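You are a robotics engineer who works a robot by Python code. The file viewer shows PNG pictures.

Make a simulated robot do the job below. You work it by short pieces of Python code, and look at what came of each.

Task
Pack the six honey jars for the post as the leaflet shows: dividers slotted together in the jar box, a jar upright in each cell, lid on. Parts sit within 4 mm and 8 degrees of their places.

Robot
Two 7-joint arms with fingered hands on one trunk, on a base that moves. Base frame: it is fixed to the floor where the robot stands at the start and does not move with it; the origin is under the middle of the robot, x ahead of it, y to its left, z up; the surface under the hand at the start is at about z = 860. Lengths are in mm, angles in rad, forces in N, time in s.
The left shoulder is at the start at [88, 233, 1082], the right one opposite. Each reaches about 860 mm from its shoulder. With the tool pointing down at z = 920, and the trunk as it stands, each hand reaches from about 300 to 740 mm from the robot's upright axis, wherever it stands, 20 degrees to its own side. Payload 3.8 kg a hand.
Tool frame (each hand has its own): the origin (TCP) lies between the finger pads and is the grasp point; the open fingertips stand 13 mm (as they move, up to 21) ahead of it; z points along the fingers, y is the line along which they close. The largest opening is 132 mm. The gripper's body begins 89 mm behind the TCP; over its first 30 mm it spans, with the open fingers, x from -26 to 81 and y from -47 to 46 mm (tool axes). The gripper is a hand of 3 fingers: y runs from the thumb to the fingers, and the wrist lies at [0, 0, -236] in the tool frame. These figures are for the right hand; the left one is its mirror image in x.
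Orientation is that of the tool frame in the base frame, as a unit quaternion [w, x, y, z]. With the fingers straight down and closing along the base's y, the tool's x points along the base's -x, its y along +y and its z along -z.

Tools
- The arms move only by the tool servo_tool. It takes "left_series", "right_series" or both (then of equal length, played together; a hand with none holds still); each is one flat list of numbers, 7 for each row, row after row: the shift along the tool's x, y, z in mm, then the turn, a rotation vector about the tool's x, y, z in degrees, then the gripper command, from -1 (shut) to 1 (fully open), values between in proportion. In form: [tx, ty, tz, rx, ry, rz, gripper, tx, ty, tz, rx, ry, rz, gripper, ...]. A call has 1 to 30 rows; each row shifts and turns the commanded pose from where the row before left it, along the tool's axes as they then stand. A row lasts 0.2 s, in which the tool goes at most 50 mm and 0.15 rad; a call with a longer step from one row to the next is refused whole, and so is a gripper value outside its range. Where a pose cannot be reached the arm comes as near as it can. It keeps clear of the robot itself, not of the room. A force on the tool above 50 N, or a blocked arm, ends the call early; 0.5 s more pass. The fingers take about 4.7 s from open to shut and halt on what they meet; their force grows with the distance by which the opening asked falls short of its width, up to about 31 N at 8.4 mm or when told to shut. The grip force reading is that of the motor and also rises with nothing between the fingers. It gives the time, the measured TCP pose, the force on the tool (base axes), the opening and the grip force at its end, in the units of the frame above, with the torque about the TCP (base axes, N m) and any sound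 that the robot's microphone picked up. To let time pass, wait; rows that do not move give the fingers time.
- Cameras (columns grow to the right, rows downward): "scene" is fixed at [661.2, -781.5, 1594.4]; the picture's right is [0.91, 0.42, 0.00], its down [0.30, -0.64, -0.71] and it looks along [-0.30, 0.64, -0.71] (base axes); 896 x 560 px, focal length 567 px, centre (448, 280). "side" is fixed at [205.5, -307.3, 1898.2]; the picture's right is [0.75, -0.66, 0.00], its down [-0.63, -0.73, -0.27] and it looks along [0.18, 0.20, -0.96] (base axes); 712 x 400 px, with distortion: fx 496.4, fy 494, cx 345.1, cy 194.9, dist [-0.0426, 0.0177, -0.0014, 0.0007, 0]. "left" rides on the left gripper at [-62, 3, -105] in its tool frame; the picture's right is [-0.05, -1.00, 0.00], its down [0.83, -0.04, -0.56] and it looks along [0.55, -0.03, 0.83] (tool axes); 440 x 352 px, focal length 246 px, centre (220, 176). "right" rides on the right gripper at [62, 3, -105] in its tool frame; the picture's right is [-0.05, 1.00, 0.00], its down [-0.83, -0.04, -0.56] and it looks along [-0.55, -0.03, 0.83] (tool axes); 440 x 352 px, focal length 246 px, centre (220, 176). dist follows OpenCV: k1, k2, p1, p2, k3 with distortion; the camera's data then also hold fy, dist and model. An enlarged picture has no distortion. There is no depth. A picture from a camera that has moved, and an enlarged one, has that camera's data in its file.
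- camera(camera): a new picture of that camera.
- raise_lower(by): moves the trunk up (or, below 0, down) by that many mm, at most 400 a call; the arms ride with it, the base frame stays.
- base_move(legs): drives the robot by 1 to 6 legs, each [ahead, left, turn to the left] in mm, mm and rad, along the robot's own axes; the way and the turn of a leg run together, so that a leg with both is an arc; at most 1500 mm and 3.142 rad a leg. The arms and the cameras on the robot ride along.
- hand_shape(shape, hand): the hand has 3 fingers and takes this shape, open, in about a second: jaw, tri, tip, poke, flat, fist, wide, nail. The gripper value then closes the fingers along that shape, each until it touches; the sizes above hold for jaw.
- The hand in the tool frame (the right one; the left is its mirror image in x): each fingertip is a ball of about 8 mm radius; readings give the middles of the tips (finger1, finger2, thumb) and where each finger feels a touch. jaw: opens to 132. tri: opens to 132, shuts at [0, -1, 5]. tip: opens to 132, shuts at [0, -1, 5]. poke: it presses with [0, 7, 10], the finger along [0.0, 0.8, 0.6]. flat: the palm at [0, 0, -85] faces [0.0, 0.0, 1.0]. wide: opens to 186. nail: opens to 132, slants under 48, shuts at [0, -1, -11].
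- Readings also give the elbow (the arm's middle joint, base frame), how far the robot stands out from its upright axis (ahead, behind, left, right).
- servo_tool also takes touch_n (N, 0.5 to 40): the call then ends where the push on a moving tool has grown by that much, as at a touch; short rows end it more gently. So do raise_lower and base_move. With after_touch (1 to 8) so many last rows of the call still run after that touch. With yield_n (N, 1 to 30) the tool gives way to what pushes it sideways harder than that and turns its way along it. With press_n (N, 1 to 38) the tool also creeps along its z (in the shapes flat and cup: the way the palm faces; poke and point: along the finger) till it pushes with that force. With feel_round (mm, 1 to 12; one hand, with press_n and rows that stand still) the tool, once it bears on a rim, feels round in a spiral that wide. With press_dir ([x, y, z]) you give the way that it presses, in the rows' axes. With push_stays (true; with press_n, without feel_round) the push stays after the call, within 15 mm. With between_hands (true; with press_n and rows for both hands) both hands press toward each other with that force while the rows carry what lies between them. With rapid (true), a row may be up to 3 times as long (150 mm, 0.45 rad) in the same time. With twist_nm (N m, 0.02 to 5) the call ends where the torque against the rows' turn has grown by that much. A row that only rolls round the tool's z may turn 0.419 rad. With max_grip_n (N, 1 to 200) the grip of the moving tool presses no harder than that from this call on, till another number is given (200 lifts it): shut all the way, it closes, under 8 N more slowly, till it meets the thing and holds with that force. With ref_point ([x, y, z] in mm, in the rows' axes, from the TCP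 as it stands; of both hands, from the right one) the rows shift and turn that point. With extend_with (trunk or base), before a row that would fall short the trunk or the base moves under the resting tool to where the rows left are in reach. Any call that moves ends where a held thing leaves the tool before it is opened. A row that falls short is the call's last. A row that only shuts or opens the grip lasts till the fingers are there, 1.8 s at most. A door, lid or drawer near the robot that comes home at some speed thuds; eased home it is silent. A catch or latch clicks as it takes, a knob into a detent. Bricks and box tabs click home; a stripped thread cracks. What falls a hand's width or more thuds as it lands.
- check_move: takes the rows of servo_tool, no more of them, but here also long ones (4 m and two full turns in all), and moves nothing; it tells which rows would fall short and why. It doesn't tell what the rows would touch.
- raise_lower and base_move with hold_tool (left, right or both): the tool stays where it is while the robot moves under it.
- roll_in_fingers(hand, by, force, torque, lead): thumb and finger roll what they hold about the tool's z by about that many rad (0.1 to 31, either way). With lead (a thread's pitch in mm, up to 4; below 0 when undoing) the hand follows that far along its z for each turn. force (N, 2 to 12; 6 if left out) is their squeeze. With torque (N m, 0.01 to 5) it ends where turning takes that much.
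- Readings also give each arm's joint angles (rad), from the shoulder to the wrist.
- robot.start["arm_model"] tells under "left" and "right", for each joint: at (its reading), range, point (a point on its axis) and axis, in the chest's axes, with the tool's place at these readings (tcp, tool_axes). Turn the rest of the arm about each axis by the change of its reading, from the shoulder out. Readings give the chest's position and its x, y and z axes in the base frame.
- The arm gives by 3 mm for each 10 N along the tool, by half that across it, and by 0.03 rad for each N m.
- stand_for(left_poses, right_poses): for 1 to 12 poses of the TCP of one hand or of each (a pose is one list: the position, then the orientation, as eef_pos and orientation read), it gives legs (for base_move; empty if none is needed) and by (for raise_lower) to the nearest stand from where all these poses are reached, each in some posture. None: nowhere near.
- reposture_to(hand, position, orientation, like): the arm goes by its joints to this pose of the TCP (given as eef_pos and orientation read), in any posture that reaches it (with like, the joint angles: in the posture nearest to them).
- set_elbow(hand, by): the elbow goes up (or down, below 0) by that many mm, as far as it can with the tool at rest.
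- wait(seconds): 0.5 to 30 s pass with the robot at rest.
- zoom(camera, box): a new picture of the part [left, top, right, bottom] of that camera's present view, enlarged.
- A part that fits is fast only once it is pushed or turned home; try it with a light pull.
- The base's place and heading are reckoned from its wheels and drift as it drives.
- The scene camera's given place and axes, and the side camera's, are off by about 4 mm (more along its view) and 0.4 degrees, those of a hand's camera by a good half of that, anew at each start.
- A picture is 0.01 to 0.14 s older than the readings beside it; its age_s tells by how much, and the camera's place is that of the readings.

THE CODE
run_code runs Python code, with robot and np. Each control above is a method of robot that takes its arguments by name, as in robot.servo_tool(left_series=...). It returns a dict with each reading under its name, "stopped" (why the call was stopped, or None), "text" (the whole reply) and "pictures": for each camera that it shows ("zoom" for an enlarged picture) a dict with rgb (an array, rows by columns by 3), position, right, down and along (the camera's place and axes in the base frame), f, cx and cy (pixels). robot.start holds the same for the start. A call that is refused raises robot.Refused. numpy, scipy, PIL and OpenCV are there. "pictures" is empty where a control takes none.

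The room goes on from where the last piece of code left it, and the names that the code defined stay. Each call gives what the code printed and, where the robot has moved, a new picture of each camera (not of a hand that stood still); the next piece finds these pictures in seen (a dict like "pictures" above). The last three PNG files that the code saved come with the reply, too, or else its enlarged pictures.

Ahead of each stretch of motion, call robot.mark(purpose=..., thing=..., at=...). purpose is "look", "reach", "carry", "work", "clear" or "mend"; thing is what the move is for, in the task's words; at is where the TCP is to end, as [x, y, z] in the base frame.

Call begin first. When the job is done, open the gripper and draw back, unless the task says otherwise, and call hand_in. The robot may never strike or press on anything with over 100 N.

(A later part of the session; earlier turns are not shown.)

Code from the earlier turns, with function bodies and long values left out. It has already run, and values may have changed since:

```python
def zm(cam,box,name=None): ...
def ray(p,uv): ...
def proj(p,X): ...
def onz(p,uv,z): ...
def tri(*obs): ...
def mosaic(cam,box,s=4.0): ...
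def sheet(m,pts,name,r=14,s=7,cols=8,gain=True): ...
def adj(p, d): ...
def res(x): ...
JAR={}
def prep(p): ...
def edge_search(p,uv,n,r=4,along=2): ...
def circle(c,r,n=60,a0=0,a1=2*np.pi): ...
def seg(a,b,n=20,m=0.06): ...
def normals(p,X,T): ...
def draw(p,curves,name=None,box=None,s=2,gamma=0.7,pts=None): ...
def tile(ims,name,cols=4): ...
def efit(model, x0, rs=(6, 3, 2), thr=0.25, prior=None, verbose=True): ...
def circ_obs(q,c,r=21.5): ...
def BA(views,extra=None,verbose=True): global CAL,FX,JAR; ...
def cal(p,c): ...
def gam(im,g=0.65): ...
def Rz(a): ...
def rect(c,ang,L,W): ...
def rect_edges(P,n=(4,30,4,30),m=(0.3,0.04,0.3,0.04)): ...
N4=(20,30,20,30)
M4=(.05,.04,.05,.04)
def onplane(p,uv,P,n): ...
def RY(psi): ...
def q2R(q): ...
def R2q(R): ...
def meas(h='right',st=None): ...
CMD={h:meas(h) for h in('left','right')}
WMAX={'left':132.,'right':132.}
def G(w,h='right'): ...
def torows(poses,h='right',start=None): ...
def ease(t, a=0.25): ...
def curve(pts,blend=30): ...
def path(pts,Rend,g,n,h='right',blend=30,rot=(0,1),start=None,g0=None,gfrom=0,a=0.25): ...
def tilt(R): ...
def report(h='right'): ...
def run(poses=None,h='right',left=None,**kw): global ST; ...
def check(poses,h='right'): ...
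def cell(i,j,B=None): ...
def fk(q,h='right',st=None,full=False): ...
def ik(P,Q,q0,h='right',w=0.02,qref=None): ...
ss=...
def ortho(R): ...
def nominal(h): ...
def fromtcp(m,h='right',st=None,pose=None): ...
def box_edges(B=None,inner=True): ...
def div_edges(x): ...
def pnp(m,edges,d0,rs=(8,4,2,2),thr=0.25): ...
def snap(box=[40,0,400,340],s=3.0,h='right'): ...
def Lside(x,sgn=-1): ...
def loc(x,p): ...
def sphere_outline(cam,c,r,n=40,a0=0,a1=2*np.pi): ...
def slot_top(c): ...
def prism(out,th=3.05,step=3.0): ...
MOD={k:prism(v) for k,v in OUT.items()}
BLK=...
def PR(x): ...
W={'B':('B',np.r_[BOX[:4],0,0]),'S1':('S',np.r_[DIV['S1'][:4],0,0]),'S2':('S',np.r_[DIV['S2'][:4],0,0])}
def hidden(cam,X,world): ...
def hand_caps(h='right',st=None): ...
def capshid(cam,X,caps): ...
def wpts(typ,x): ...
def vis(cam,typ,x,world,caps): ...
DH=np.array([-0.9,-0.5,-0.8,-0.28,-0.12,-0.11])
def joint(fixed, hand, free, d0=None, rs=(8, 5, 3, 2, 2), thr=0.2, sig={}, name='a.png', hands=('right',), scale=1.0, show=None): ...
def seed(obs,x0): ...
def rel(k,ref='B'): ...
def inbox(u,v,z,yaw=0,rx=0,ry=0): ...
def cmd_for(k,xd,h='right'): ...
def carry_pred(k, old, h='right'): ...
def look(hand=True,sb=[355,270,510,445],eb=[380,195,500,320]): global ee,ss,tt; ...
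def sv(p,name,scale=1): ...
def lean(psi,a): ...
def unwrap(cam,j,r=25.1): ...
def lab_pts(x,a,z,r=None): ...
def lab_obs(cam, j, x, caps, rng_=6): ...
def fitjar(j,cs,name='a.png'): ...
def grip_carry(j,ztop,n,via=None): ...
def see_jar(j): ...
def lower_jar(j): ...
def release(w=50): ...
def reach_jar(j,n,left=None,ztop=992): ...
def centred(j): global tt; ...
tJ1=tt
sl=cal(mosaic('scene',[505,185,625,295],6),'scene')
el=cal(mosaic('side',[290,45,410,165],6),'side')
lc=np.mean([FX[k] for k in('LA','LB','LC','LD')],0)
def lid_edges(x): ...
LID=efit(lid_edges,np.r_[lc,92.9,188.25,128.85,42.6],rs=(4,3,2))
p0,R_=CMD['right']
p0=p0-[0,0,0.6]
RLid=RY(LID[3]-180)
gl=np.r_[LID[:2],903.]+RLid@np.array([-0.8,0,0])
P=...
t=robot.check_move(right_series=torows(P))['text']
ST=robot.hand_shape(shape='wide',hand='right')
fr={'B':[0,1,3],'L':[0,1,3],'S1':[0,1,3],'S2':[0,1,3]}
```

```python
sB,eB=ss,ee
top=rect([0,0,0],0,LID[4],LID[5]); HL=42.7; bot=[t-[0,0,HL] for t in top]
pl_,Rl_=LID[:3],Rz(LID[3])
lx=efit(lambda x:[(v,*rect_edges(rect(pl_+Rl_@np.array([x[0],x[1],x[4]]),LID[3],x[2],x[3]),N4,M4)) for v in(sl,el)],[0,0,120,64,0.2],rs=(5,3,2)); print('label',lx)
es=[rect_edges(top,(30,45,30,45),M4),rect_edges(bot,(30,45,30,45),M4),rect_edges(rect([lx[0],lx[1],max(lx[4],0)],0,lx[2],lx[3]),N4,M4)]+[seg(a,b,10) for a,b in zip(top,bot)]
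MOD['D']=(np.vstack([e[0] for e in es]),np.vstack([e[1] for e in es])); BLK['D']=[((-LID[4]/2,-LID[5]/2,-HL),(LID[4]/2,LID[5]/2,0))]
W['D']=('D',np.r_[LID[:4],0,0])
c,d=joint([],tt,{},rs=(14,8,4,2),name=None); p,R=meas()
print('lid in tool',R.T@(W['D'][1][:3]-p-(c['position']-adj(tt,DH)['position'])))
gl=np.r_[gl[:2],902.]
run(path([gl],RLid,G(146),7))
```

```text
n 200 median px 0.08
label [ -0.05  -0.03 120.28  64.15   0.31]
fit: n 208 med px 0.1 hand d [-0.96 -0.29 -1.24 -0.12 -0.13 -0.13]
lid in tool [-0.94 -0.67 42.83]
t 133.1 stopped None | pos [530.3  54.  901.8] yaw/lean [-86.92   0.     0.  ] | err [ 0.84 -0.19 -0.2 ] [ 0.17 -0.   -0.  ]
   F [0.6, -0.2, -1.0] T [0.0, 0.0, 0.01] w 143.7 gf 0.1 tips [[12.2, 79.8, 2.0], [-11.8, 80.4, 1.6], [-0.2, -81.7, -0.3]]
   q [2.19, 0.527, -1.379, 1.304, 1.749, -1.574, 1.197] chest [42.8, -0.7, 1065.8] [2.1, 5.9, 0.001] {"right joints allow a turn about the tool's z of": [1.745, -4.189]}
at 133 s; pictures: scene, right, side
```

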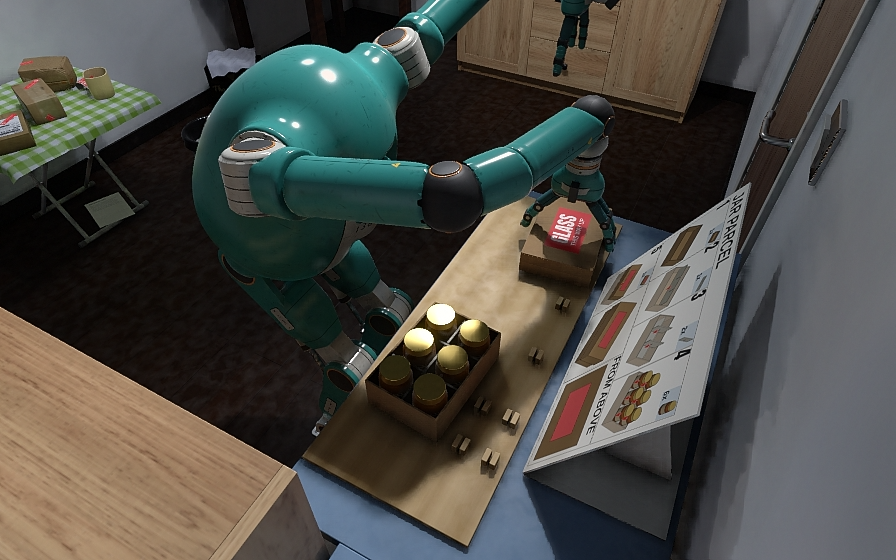

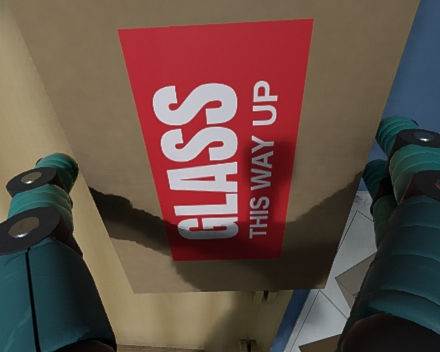

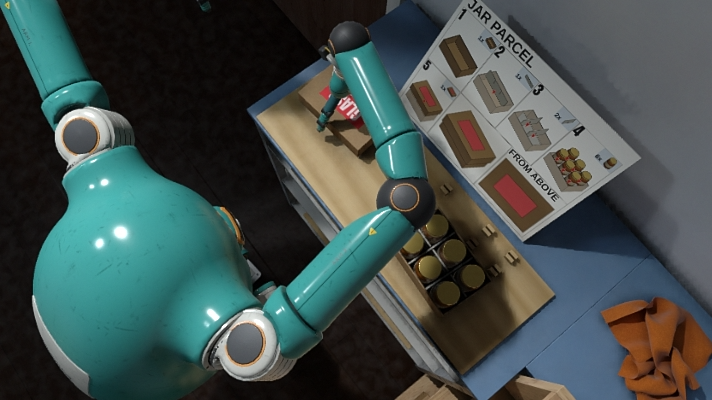

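```python
run([(*CMD['right'],-1)],max_grip_n=18)
tt=snap(); c,d=joint([],tt,{},rs=(14,8,4,2),name=None)
assert len(ST.get('right_touch',[]))>=3 and 118<ST['right_grip_width']<134
old=CMD['right']; pt,Rt=cmd_for('D',inbox(0,0,HL+26))
robot.mark(purpose='carry',thing='lid',at=(pt-[0,0,48]).tolist())
P=path([np.r_[old[0][:2],1006],np.r_[pt[:2],1006],pt],Rt,-1,20,blend=[(70,90),(40,15)],rot=(0.2,0.9),a=0.3)
t=robot.check_move(right_series=torows(P))['text']; print(t); assert t.startswith('every row')
run(P); carry_pred('D',old)
look(sb=[340,250,520,455],eb=[375,190,510,325])
c,d=joint([ss,ee],None,{'D':[0,1,2,3,4,5]},rs=(16,10,6,3,2,2),scale=1.0); print(rel('D'))
sv(gam(ss['rgb']),'b.png'); sv(gam(tt['rgb']),'c.png',0.7)
```

```text
t 134.6 stopped None | pos [530.4  54.  902.1] yaw/lean [-86.76  -0.08   0.08] | err [ 0.94 -0.19  0.1 ] [ 0.33 -0.08  0.08]
   F [-0.4, 0.0, -0.1] T [0.04, 0.03, 0.05] w 127.1 gf 17.9 tips [[12.4, 72.8, 5.8], [-12.2, 70.8, 4.5], [0.3, -71.3, 5.1]]
   q [2.192, 0.527, -1.379, 1.304, 1.749, -1.574, 1.197] chest [42.8, -0.7, 1065.8] [2.1, 5.9, 0.001] {'left_mean force': [0.06, -0.14, 0.31], 'right_mean force': [-0.15, -0.03, -0.22], 'right_touch': [[11.7, 65.1, -9.5], [-11.0, 64.9, -5.0], [-0.8, -64.0, -7.5]], "right joints allow a turn about the tool's z of": [1.745, -4.189]}
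fit: n 174 med px 0.15 hand d [-2.22 -2.29 -0.92  0.01 -0.15  0.01]
every row is in reach
right fingertips at the last pose, as now bent (base frame): [[509.0, -323.0, 980.0], [505.0, -347.0, 981.0], [366.0, -316.0, 981.0]]
t 138.9 stopped None | pos [ 434.5 -325.8  983.3] yaw/lean [-97.7   -0.31   0.18] | err [-1.49  0.27 -2.61] [ 0.05 -0.31  0.18]
   F [1.0, -0.1, -0.7] T [-0.01, -0.01, -0.01] w 127.2 gf 17.3 tips [[12.4, 72.8, 5.8], [-12.2, 70.8, 4.5], [0.3, -71.3, 5.1]]
   q [2.063, 1.693, -1.225, 1.993, 1.932, -1.726, 0.951] chest [42.4, -0.1, 1067.6] [2.1, 5.9, 0.001] {'right_touch': [[11.2, 64.7, -7.2], [-10.9, 65.0, -5.3], [0.0, -64.2, -7.8]], "right joints allow a turn about the tool's z of": [2.094, -3.84]}
fit: n 362 med px 0.25 hand d [-0.9  -0.5  -0.8  -0.28 -0.12 -0.11]
   D [ 435.89 -326.5   996.24   81.92    0.19    0.78] sd [0.04 0.09 0.12 0.04 0.09 0.07]
[-1.24  0.04 69.37 -0.32  0.19  0.78]
at 139 s; pictures: scene, right, side, a.png, b.png, c.png
```

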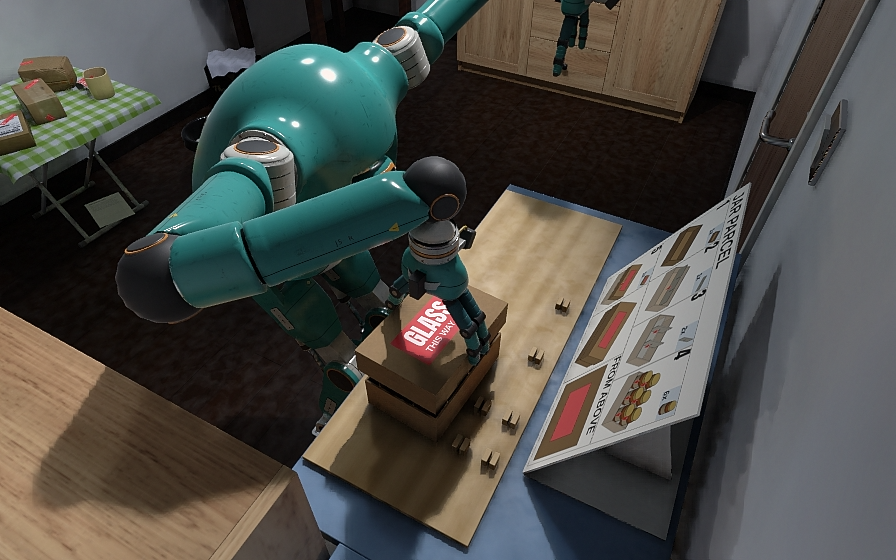

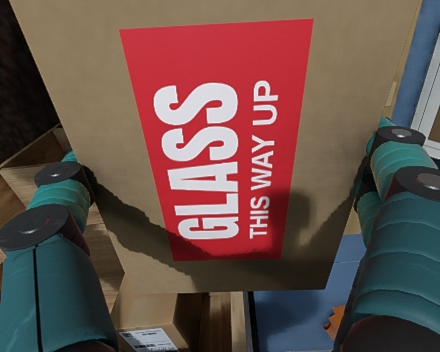

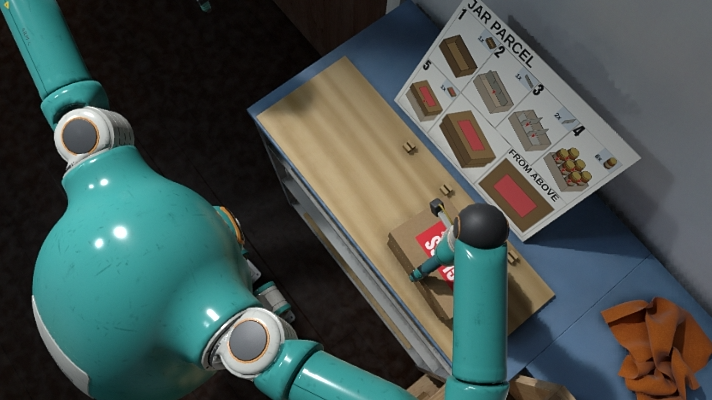

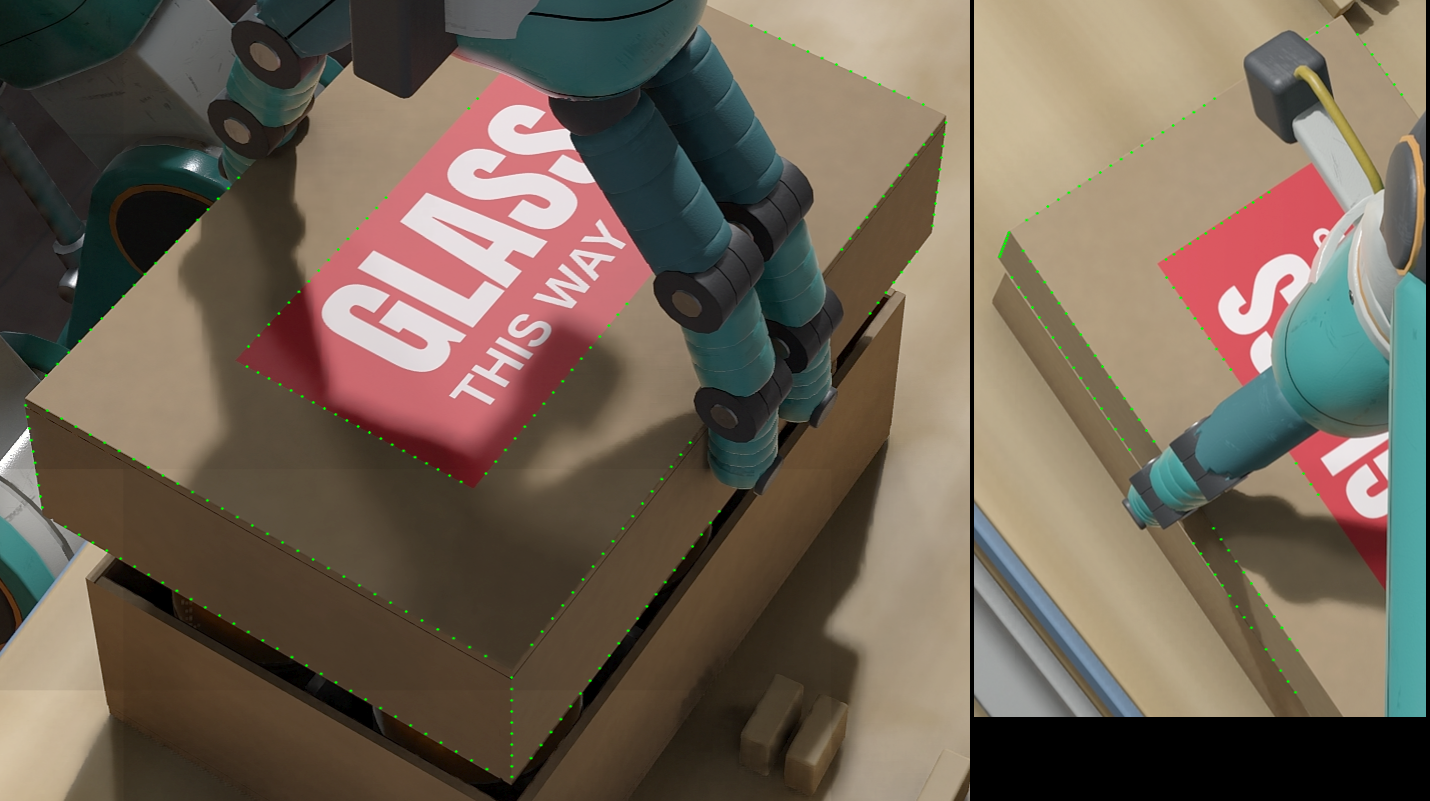

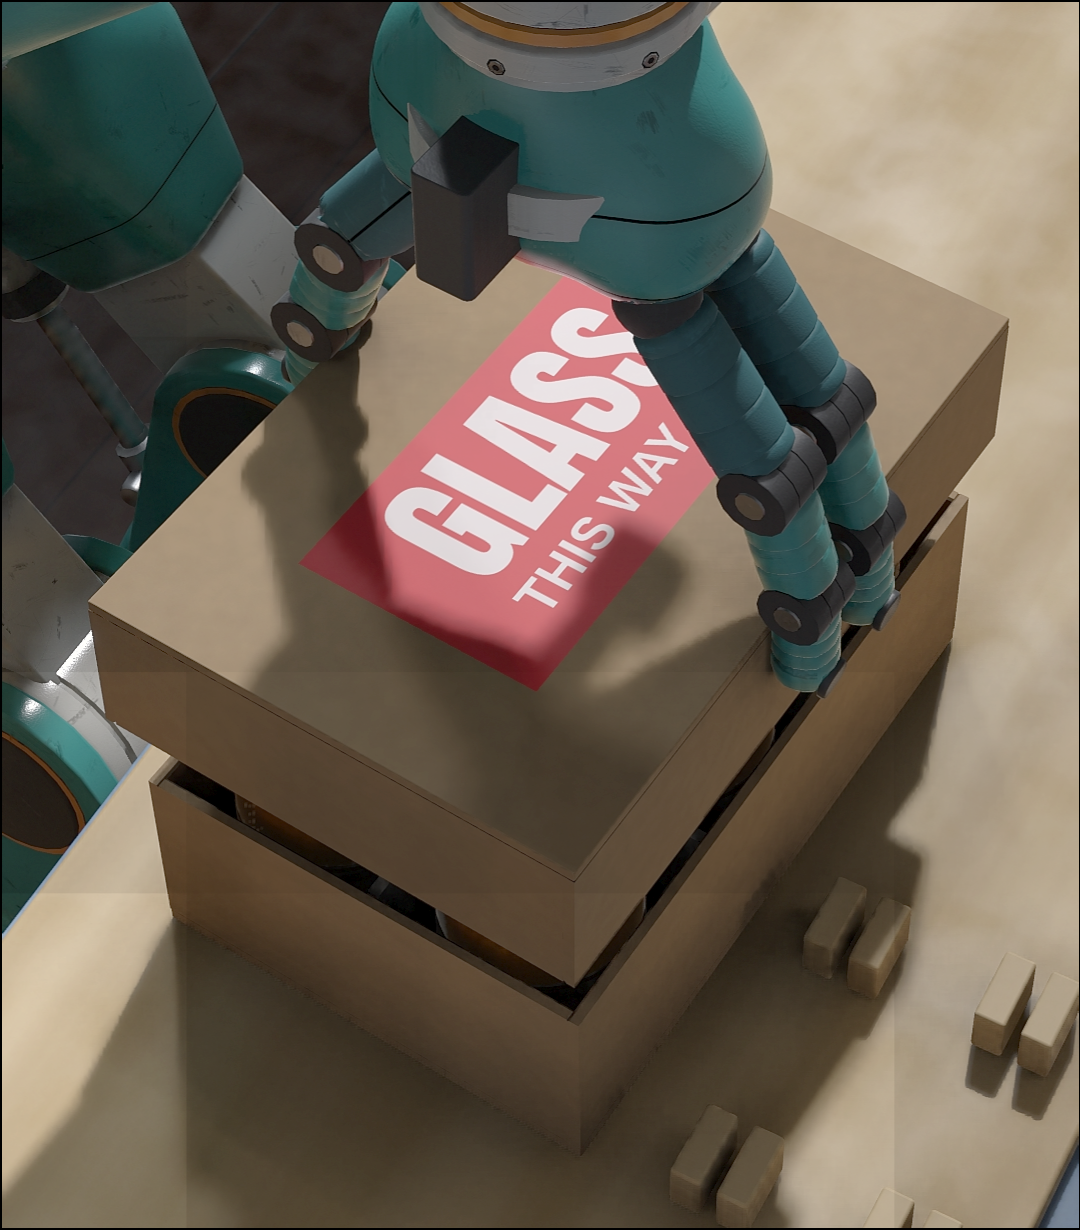

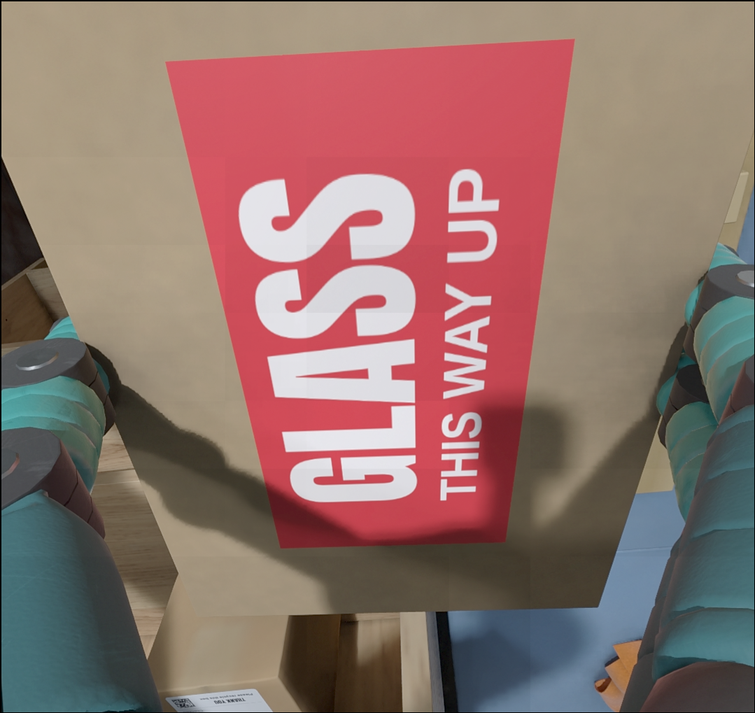

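```python
old=CMD['right']; pt,Rt=cmd_for('D',inbox(0,0,HL+3.5))
run(path([pt],Rt,-1,5,rot=(0,0.7))); carry_pred('D',old)
def see_lid(name='a.png'):
    look(hand=False,sb=[340,250,520,455],eb=[375,190,510,325])
    joint([ss,ee],None,{'D':[0,1,2,3,4,5]},rs=(8,5,3,2,2),scale=1.0,name=name); print(rel('D'))
    p,R=PR(W['D'][1]); pb,Rb=PR(W['B'][1])
    for sx,sy in((1,1),(1,-1),(-1,-1),(-1,1)):
        q=Rb.T@(p+R@np.array([sx*LID[4]/2,sy*LID[5]/2,-HL])-pb); print('  corner',sx,sy,'overhang',round(sx*q[0]-90.3,2),round(sy*q[1]-60.7,2),'z',round(q[2],2))
see_lid(); sv(gam(ss['rgb']),'b.png'); sv(gam(ee['rgb']),'c.png')
```

```text
t 140.2 stopped None | pos [ 434.5 -324.2  962.5] yaw/lean [-97.22   0.45  -0.52] | err [-1.75  0.52 -0.24] [ 0.22 -0.29 -0.22]
   F [0.0, 0.0, -0.2] T [0.02, -0.02, -0.02] w 127.2 gf 18.2 tips [[12.7, 70.3, 6.5], [-12.2, 70.8, 4.5], [0.3, -71.3, 5.1]]
   q [2.012, 1.712, -1.237, 2.032, 1.906, -1.649, 0.937] chest [42.3, -0.1, 1067.6] [2.1, 5.9, 0.001] {'right_touch': [[11.7, 64.5, -7.8], [-10.6, 65.4, -4.8], [0.2, -64.1, -7.9]], "right joints allow a turn about the tool's z of": [2.094, -3.84]}
fit: n 342 med px 0.29 hand d [-0.9  -0.5  -0.8  -0.28 -0.12 -0.11]
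   D [ 436.21 -325.18  974.05   82.48   -0.34   -0.13] sd [0.05 0.09 0.13 0.05 0.1  0.07]
[ 0.11 -0.1  47.19  0.24 -0.34 -0.13]
  corner 1 1 overhang 3.78 3.98 z 4.32
  corner 1 -1 overhang 4.31 3.9 z 5.09
  corner -1 -1 overhang 3.36 4.68 z 4.66
  corner -1 1 overhang 3.89 3.21 z 3.9
at 140 s; pictures: scene, right, side, a.png, b.png, c.png
```

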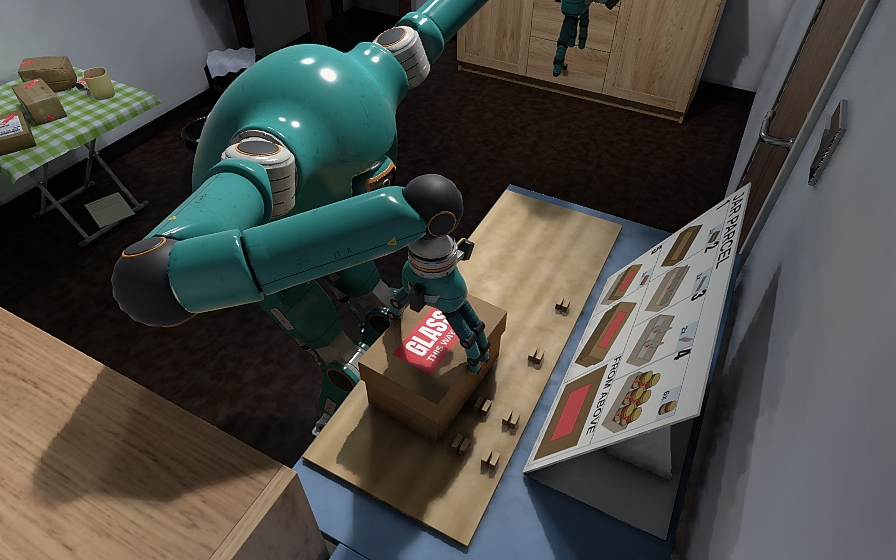

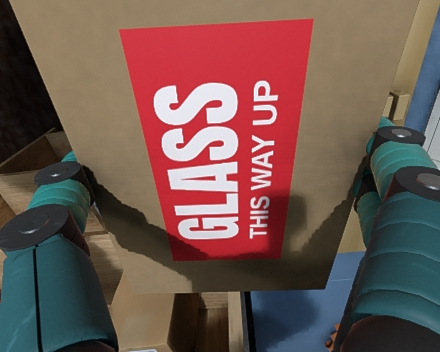

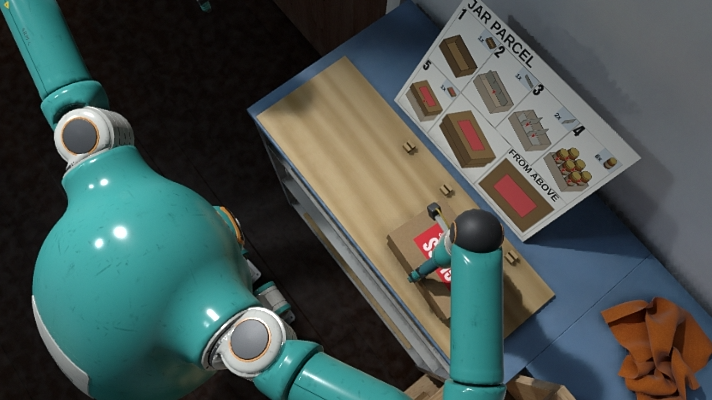

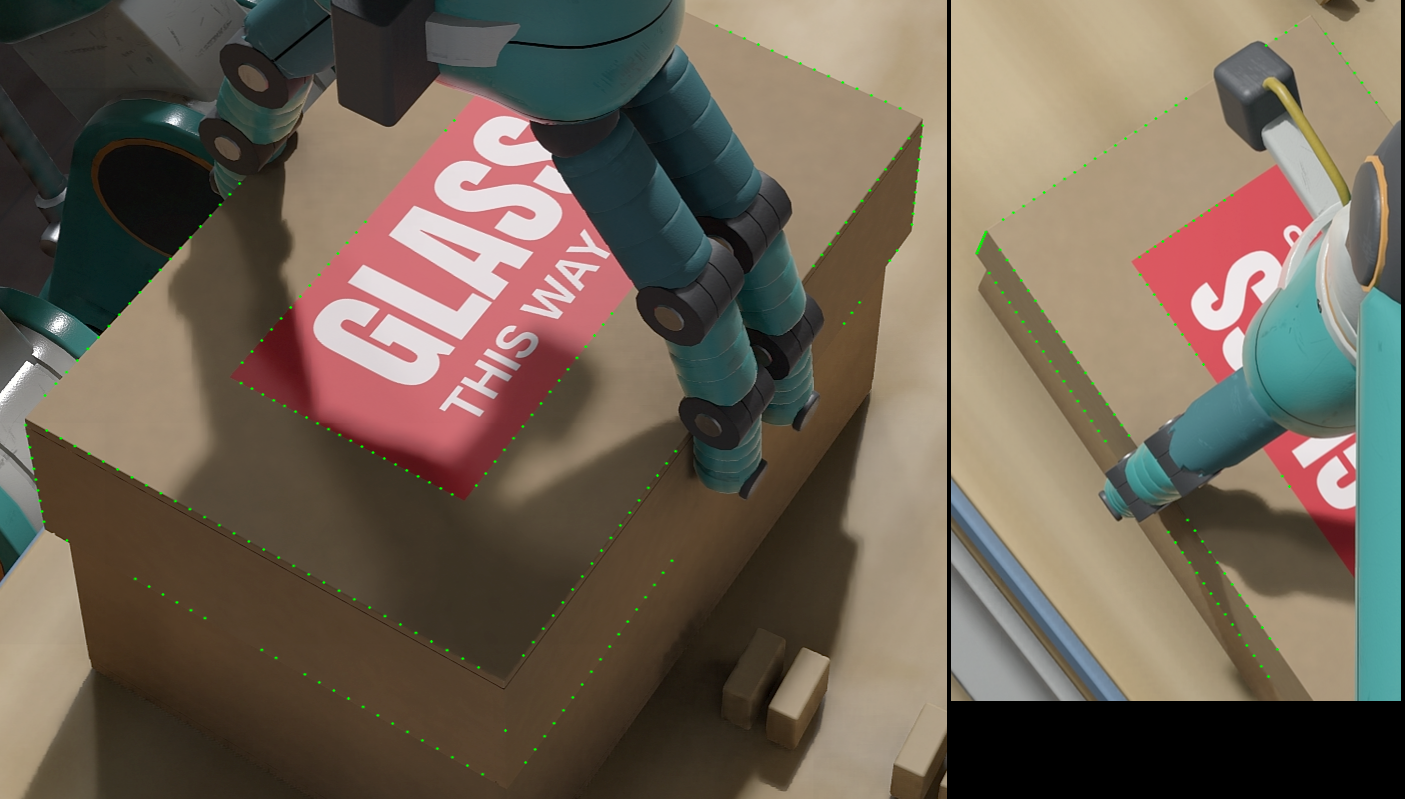

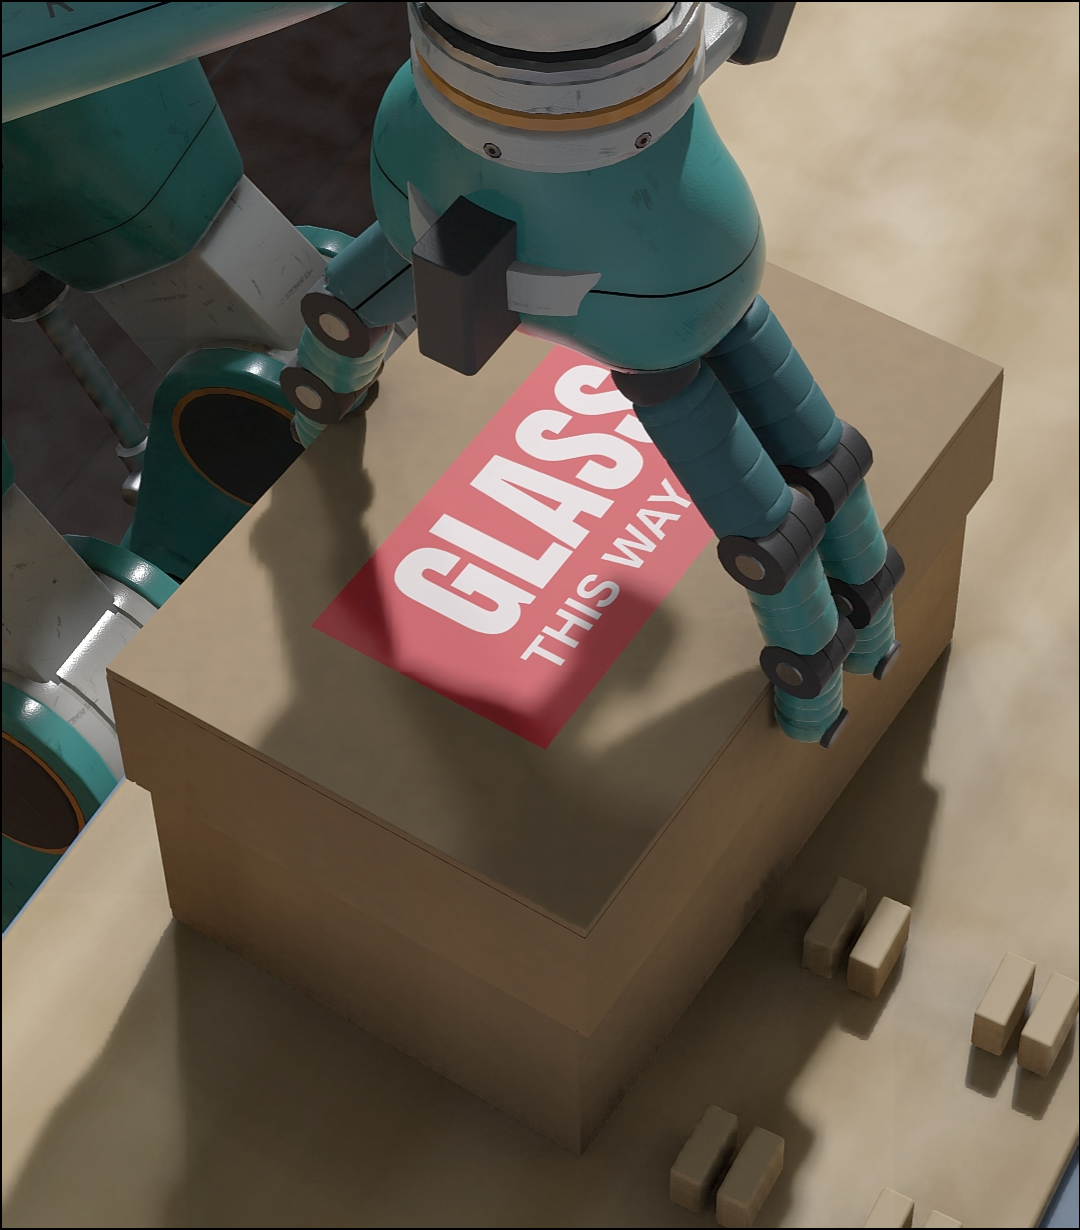

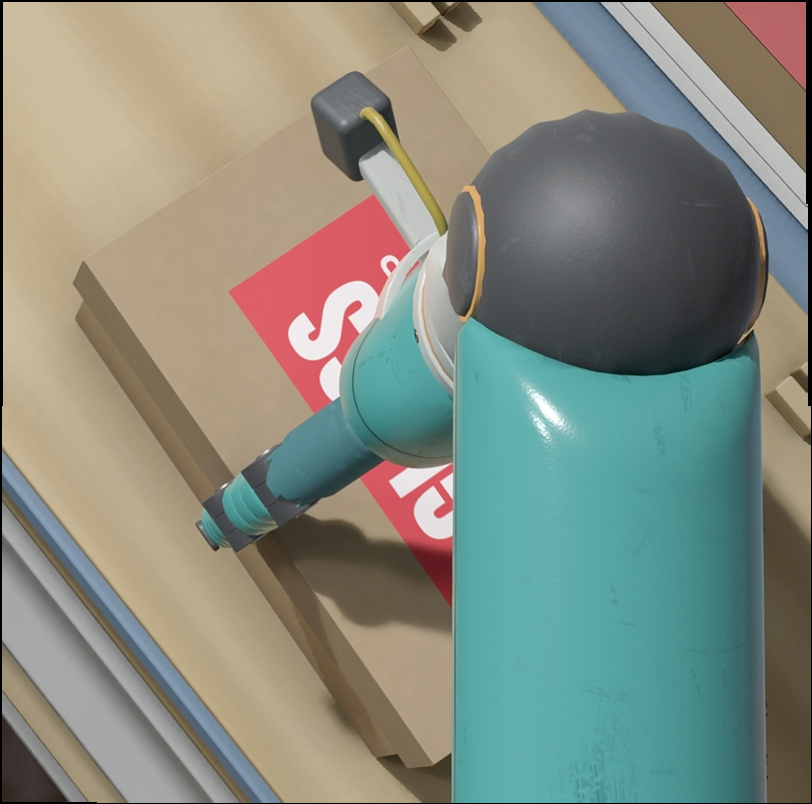

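```python
old=CMD['right']
P=[(*cmd_for('D',inbox(0,0.05,z,0.05,-0.1,0)),-1) for z in(45.5,43.7,42,40,37,33,29,25.5,23,21.5)]
run(P,touch_n=4); print(ST['text'] if ST['stopped'] else ''); carry_pred('D',old)
see_lid(); sv(gam(ss['rgb']),'b.png',0.8)
```

```text
t 142.5 stopped None | pos [ 436.  -325.2  938.3] yaw/lean [-97.87   0.32  -0.02] | err [-0.04 -0.37  1.25] [-0.24 -0.32  0.02]
   F [1.0, -0.4, 0.1] T [-0.02, 0.02, 0.03] w 127.6 gf 18.1 tips [[12.7, 70.3, 6.5], [-12.1, 70.0, 5.9], [-0.3, -72.4, 4.9]]
   q [1.962, 1.71, -1.257, 2.054, 1.869, -1.595, 0.949] chest [42.3, -0.1, 1067.6] [2.1, 5.9, 0.001] {'right_touch': [[12.0, 65.3, -7.1], [-11.3, 64.3, -4.5], [0.0, -64.1, -7.1]], "right joints allow a turn about the tool's z of": [2.094, -3.84]}

fit: n 352 med px 0.27 hand d [-0.9  -0.5  -0.8  -0.28 -0.12 -0.11]
   D [ 436.06 -325.83  948.09   81.95   -0.09    0.13] sd [0.05 0.09 0.13 0.04 0.11 0.07]
[-0.55 -0.04 21.23 -0.29 -0.09  0.13]
  corner 1 1 overhang 3.51 3.36 z -21.8
  corner 1 -1 overhang 2.86 4.53 z -21.58
  corner -1 -1 overhang 4.81 3.57 z -21.14
  corner -1 1 overhang 4.16 4.32 z -21.36
at 143 s; pictures: scene, right, side, a.png, b.png
```

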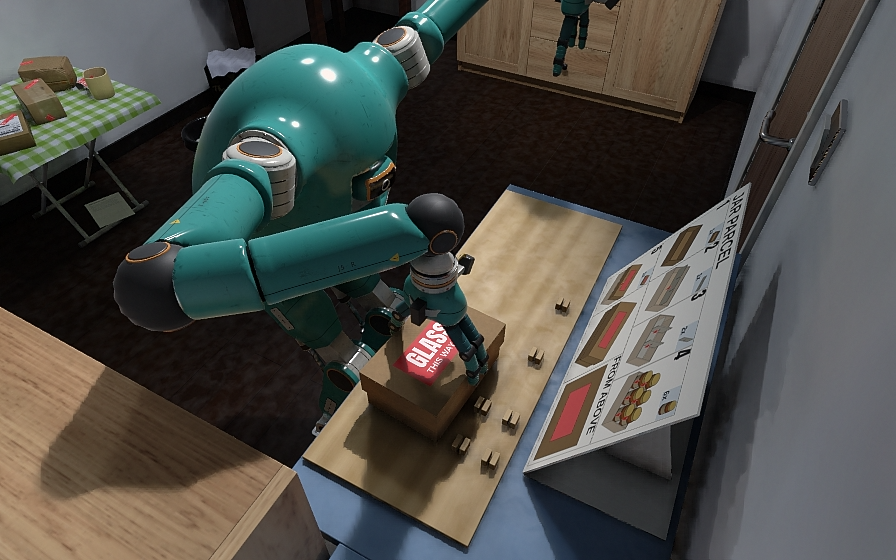

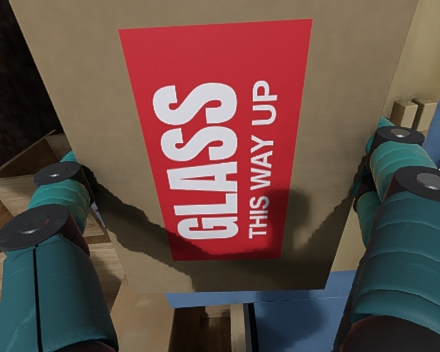

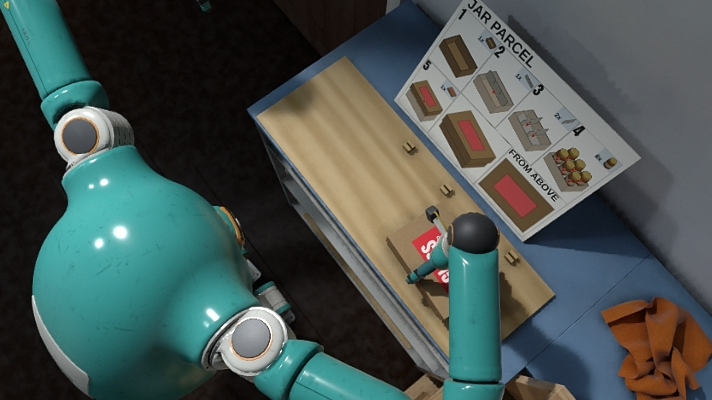

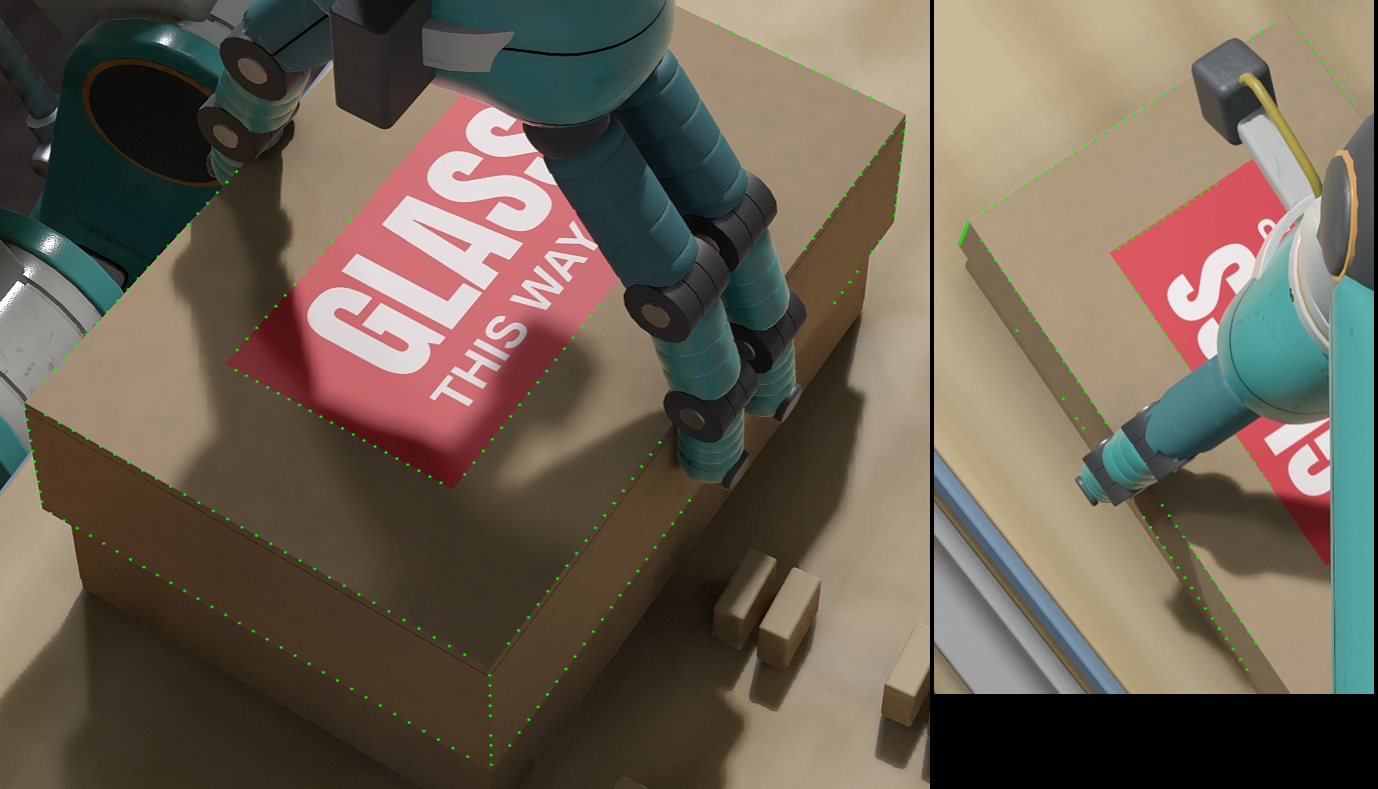

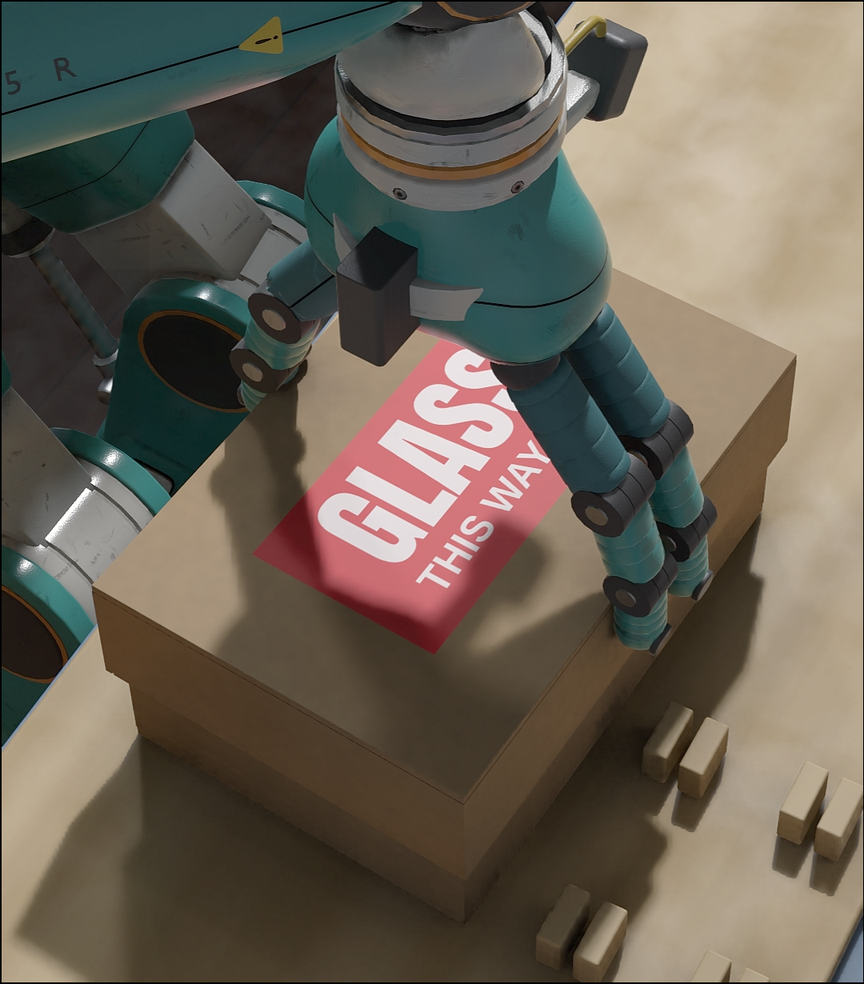

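```python
old=CMD['right']
P=[(*cmd_for('D',inbox(-0.2,0,z,-0.1,0,0)),-1) for z in(20.2,19,18,17.5)]
robot.mark(purpose='work',thing='lid',at=P[-1][0].tolist())
run(P); print([l for l in ST['text'].split('\n') if 'sound' in l or 'heard' in l])
W['D'][1][2]-=0.7
see_lid(name=None)
```

```text
t 143.4 stopped None | pos [ 435.7 -324.   936.3] yaw/lean [-97.38   0.72  -0.13] | err [-0.33  0.45  2.97] [ 0.05 -0.07 -0.16]
   F [-0.9, -1.0, 8.6] T [-0.03, -0.08, -0.09] w 127.6 gf 17.5 tips [[12.7, 70.3, 6.5], [-12.2, 70.0, 4.4], [-0.3, -72.4, 4.9]]
   q [1.957, 1.712, -1.255, 2.053, 1.873, -1.587, 0.939] chest [41.9, 0.1, 1067.7] [2.1, 5.9, 0.001] {'right_touch': [[12.1, 65.2, -6.9], [-11.3, 63.9, -3.8], [0.4, -63.7, -8.9]], "right joints allow a turn about the tool's z of": [2.094, -3.84]}
[]
fit: n 363 med px 0.29 hand d [-0.9  -0.5  -0.8  -0.28 -0.12 -0.11]
   D [ 435.89 -325.06  948.06   82.35   -0.02    0.12] sd [0.05 0.09 0.13 0.04 0.11 0.07]
[ 0.19  0.24 21.2   0.11 -0.02  0.12]
  corner 1 1 overhang 3.81 4.35 z -21.73
  corner 1 -1 overhang 4.06 3.54 z -21.67
  corner -1 -1 overhang 3.61 3.9 z -21.28
  corner -1 1 overhang 3.86 3.98 z -21.34
at 143 s; pictures: scene, side, 902_zoom.png, 903_zoom.png, 904_zoom.png
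```

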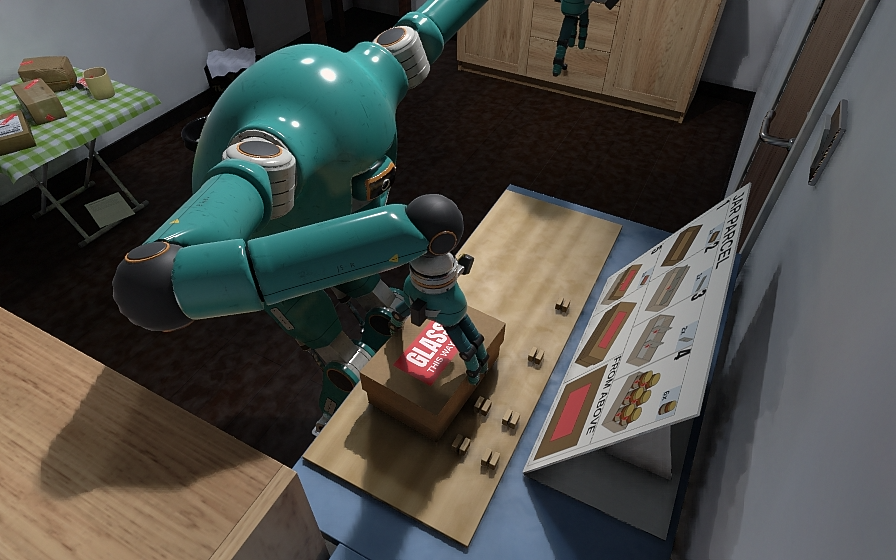

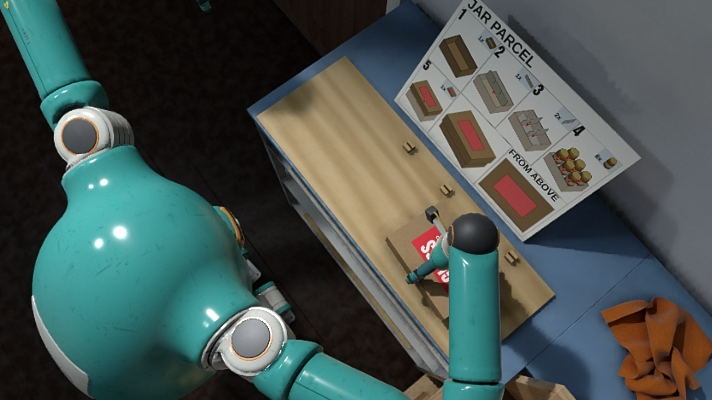

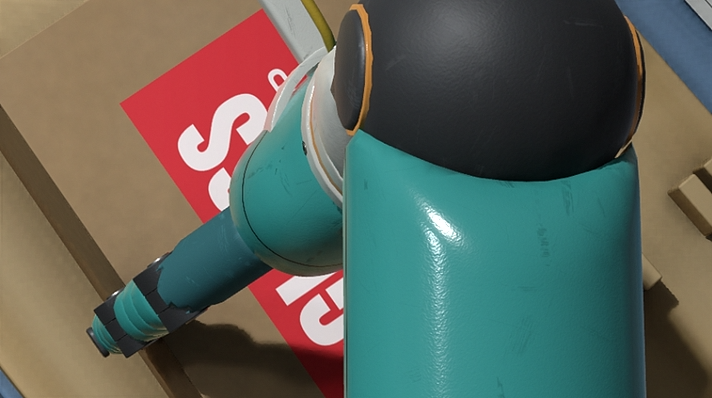

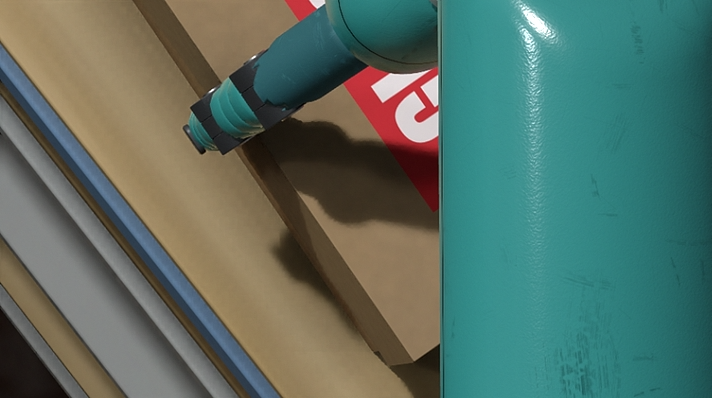

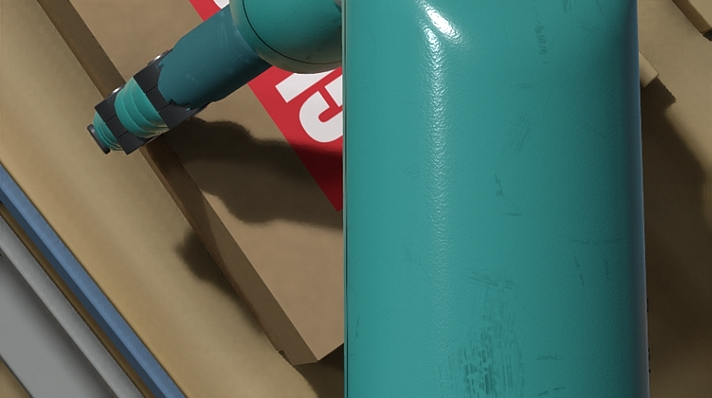

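```python
p0,R_=CMD['right']; end=np.r_[p0[:2],1045]
robot.mark(purpose='clear',thing='lid',at=end.tolist())
run([(p0+[0,0,2.5],R_,-1),(p0+[0,0,2.5],R_,G(150))])
assert ST['right_grip_width']>142 and not ST.get('right_touch')
P=path([end],R_,1.0,7); t=robot.check_move(right_series=torows(P))['text']; print(t); assert t.startswith('every row')
run(P)
see_lid(); sv(gam(ss['rgb']),'b.png',0.8)
```

```text
t 145.1 stopped None | pos [ 435.5 -323.8  935.7] yaw/lean [-97.38   0.91   0.19] | err [-0.53  0.65 -0.13] [0.05 0.11 0.15]
   F [0.1, -1.6, -0.7] T [0.0, 0.01, 0.0] w 150.4 gf 0.0 tips [[11.4, 82.9, -0.6], [-11.6, 84.0, 0.4], [0.9, -83.8, -1.2]]
   q [1.953, 1.71, -1.257, 2.053, 1.873, -1.587, 0.937] chest [42.3, -0.1, 1067.6] [2.1, 5.9, 0.001] {"right joints allow a turn about the tool's z of": [2.094, -3.84]}
every row is in reach
right fingertips at the last pose, as now bent (base frame): [[520.0, -323.0, 1045.0], [517.0, -346.0, 1044.0], [353.0, -313.0, 1046.0]]
t 146.9 stopped None | pos [ 435.7 -323.5 1044.9] yaw/lean [-97.38   0.91   0.19] | err [-0.33  0.95 -0.1 ] [0.05 0.11 0.15]
   F [-0.6, 1.1, 0.3] T [0.0, -0.02, -0.03] w 185.9 gf 0.1 tips [[11.8, 103.5, -12.8], [-11.5, 102.0, -13.3], [0.5, -101.7, -15.4]]
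   q [2.215, 1.66, -1.22, 1.881, 2.012, -1.866, 0.932] chest [42.8, -1.1, 1066.8] [2.1, 5.9, 0.001] {"right joints allow a turn about the tool's z of": [2.094, -4.014]}
fit: n 460 med px 0.26 hand d [-0.9  -0.5  -0.8  -0.28 -0.12 -0.11]
   D [ 435.88 -325.16  948.12   82.35   -0.14    0.06] sd [0.04 0.08 0.11 0.04 0.08 0.06]
[ 0.09  0.23 21.26  0.1  -0.14  0.06]
  corner 1 1 overhang 3.77 4.24 z -21.69
  corner 1 -1 overhang 4.0 3.65 z -21.38
  corner -1 -1 overhang 3.67 3.98 z -21.19
  corner -1 1 overhang 3.9 3.9 z -21.5
at 147 s; pictures: scene, right, side, a.png, b.png
```

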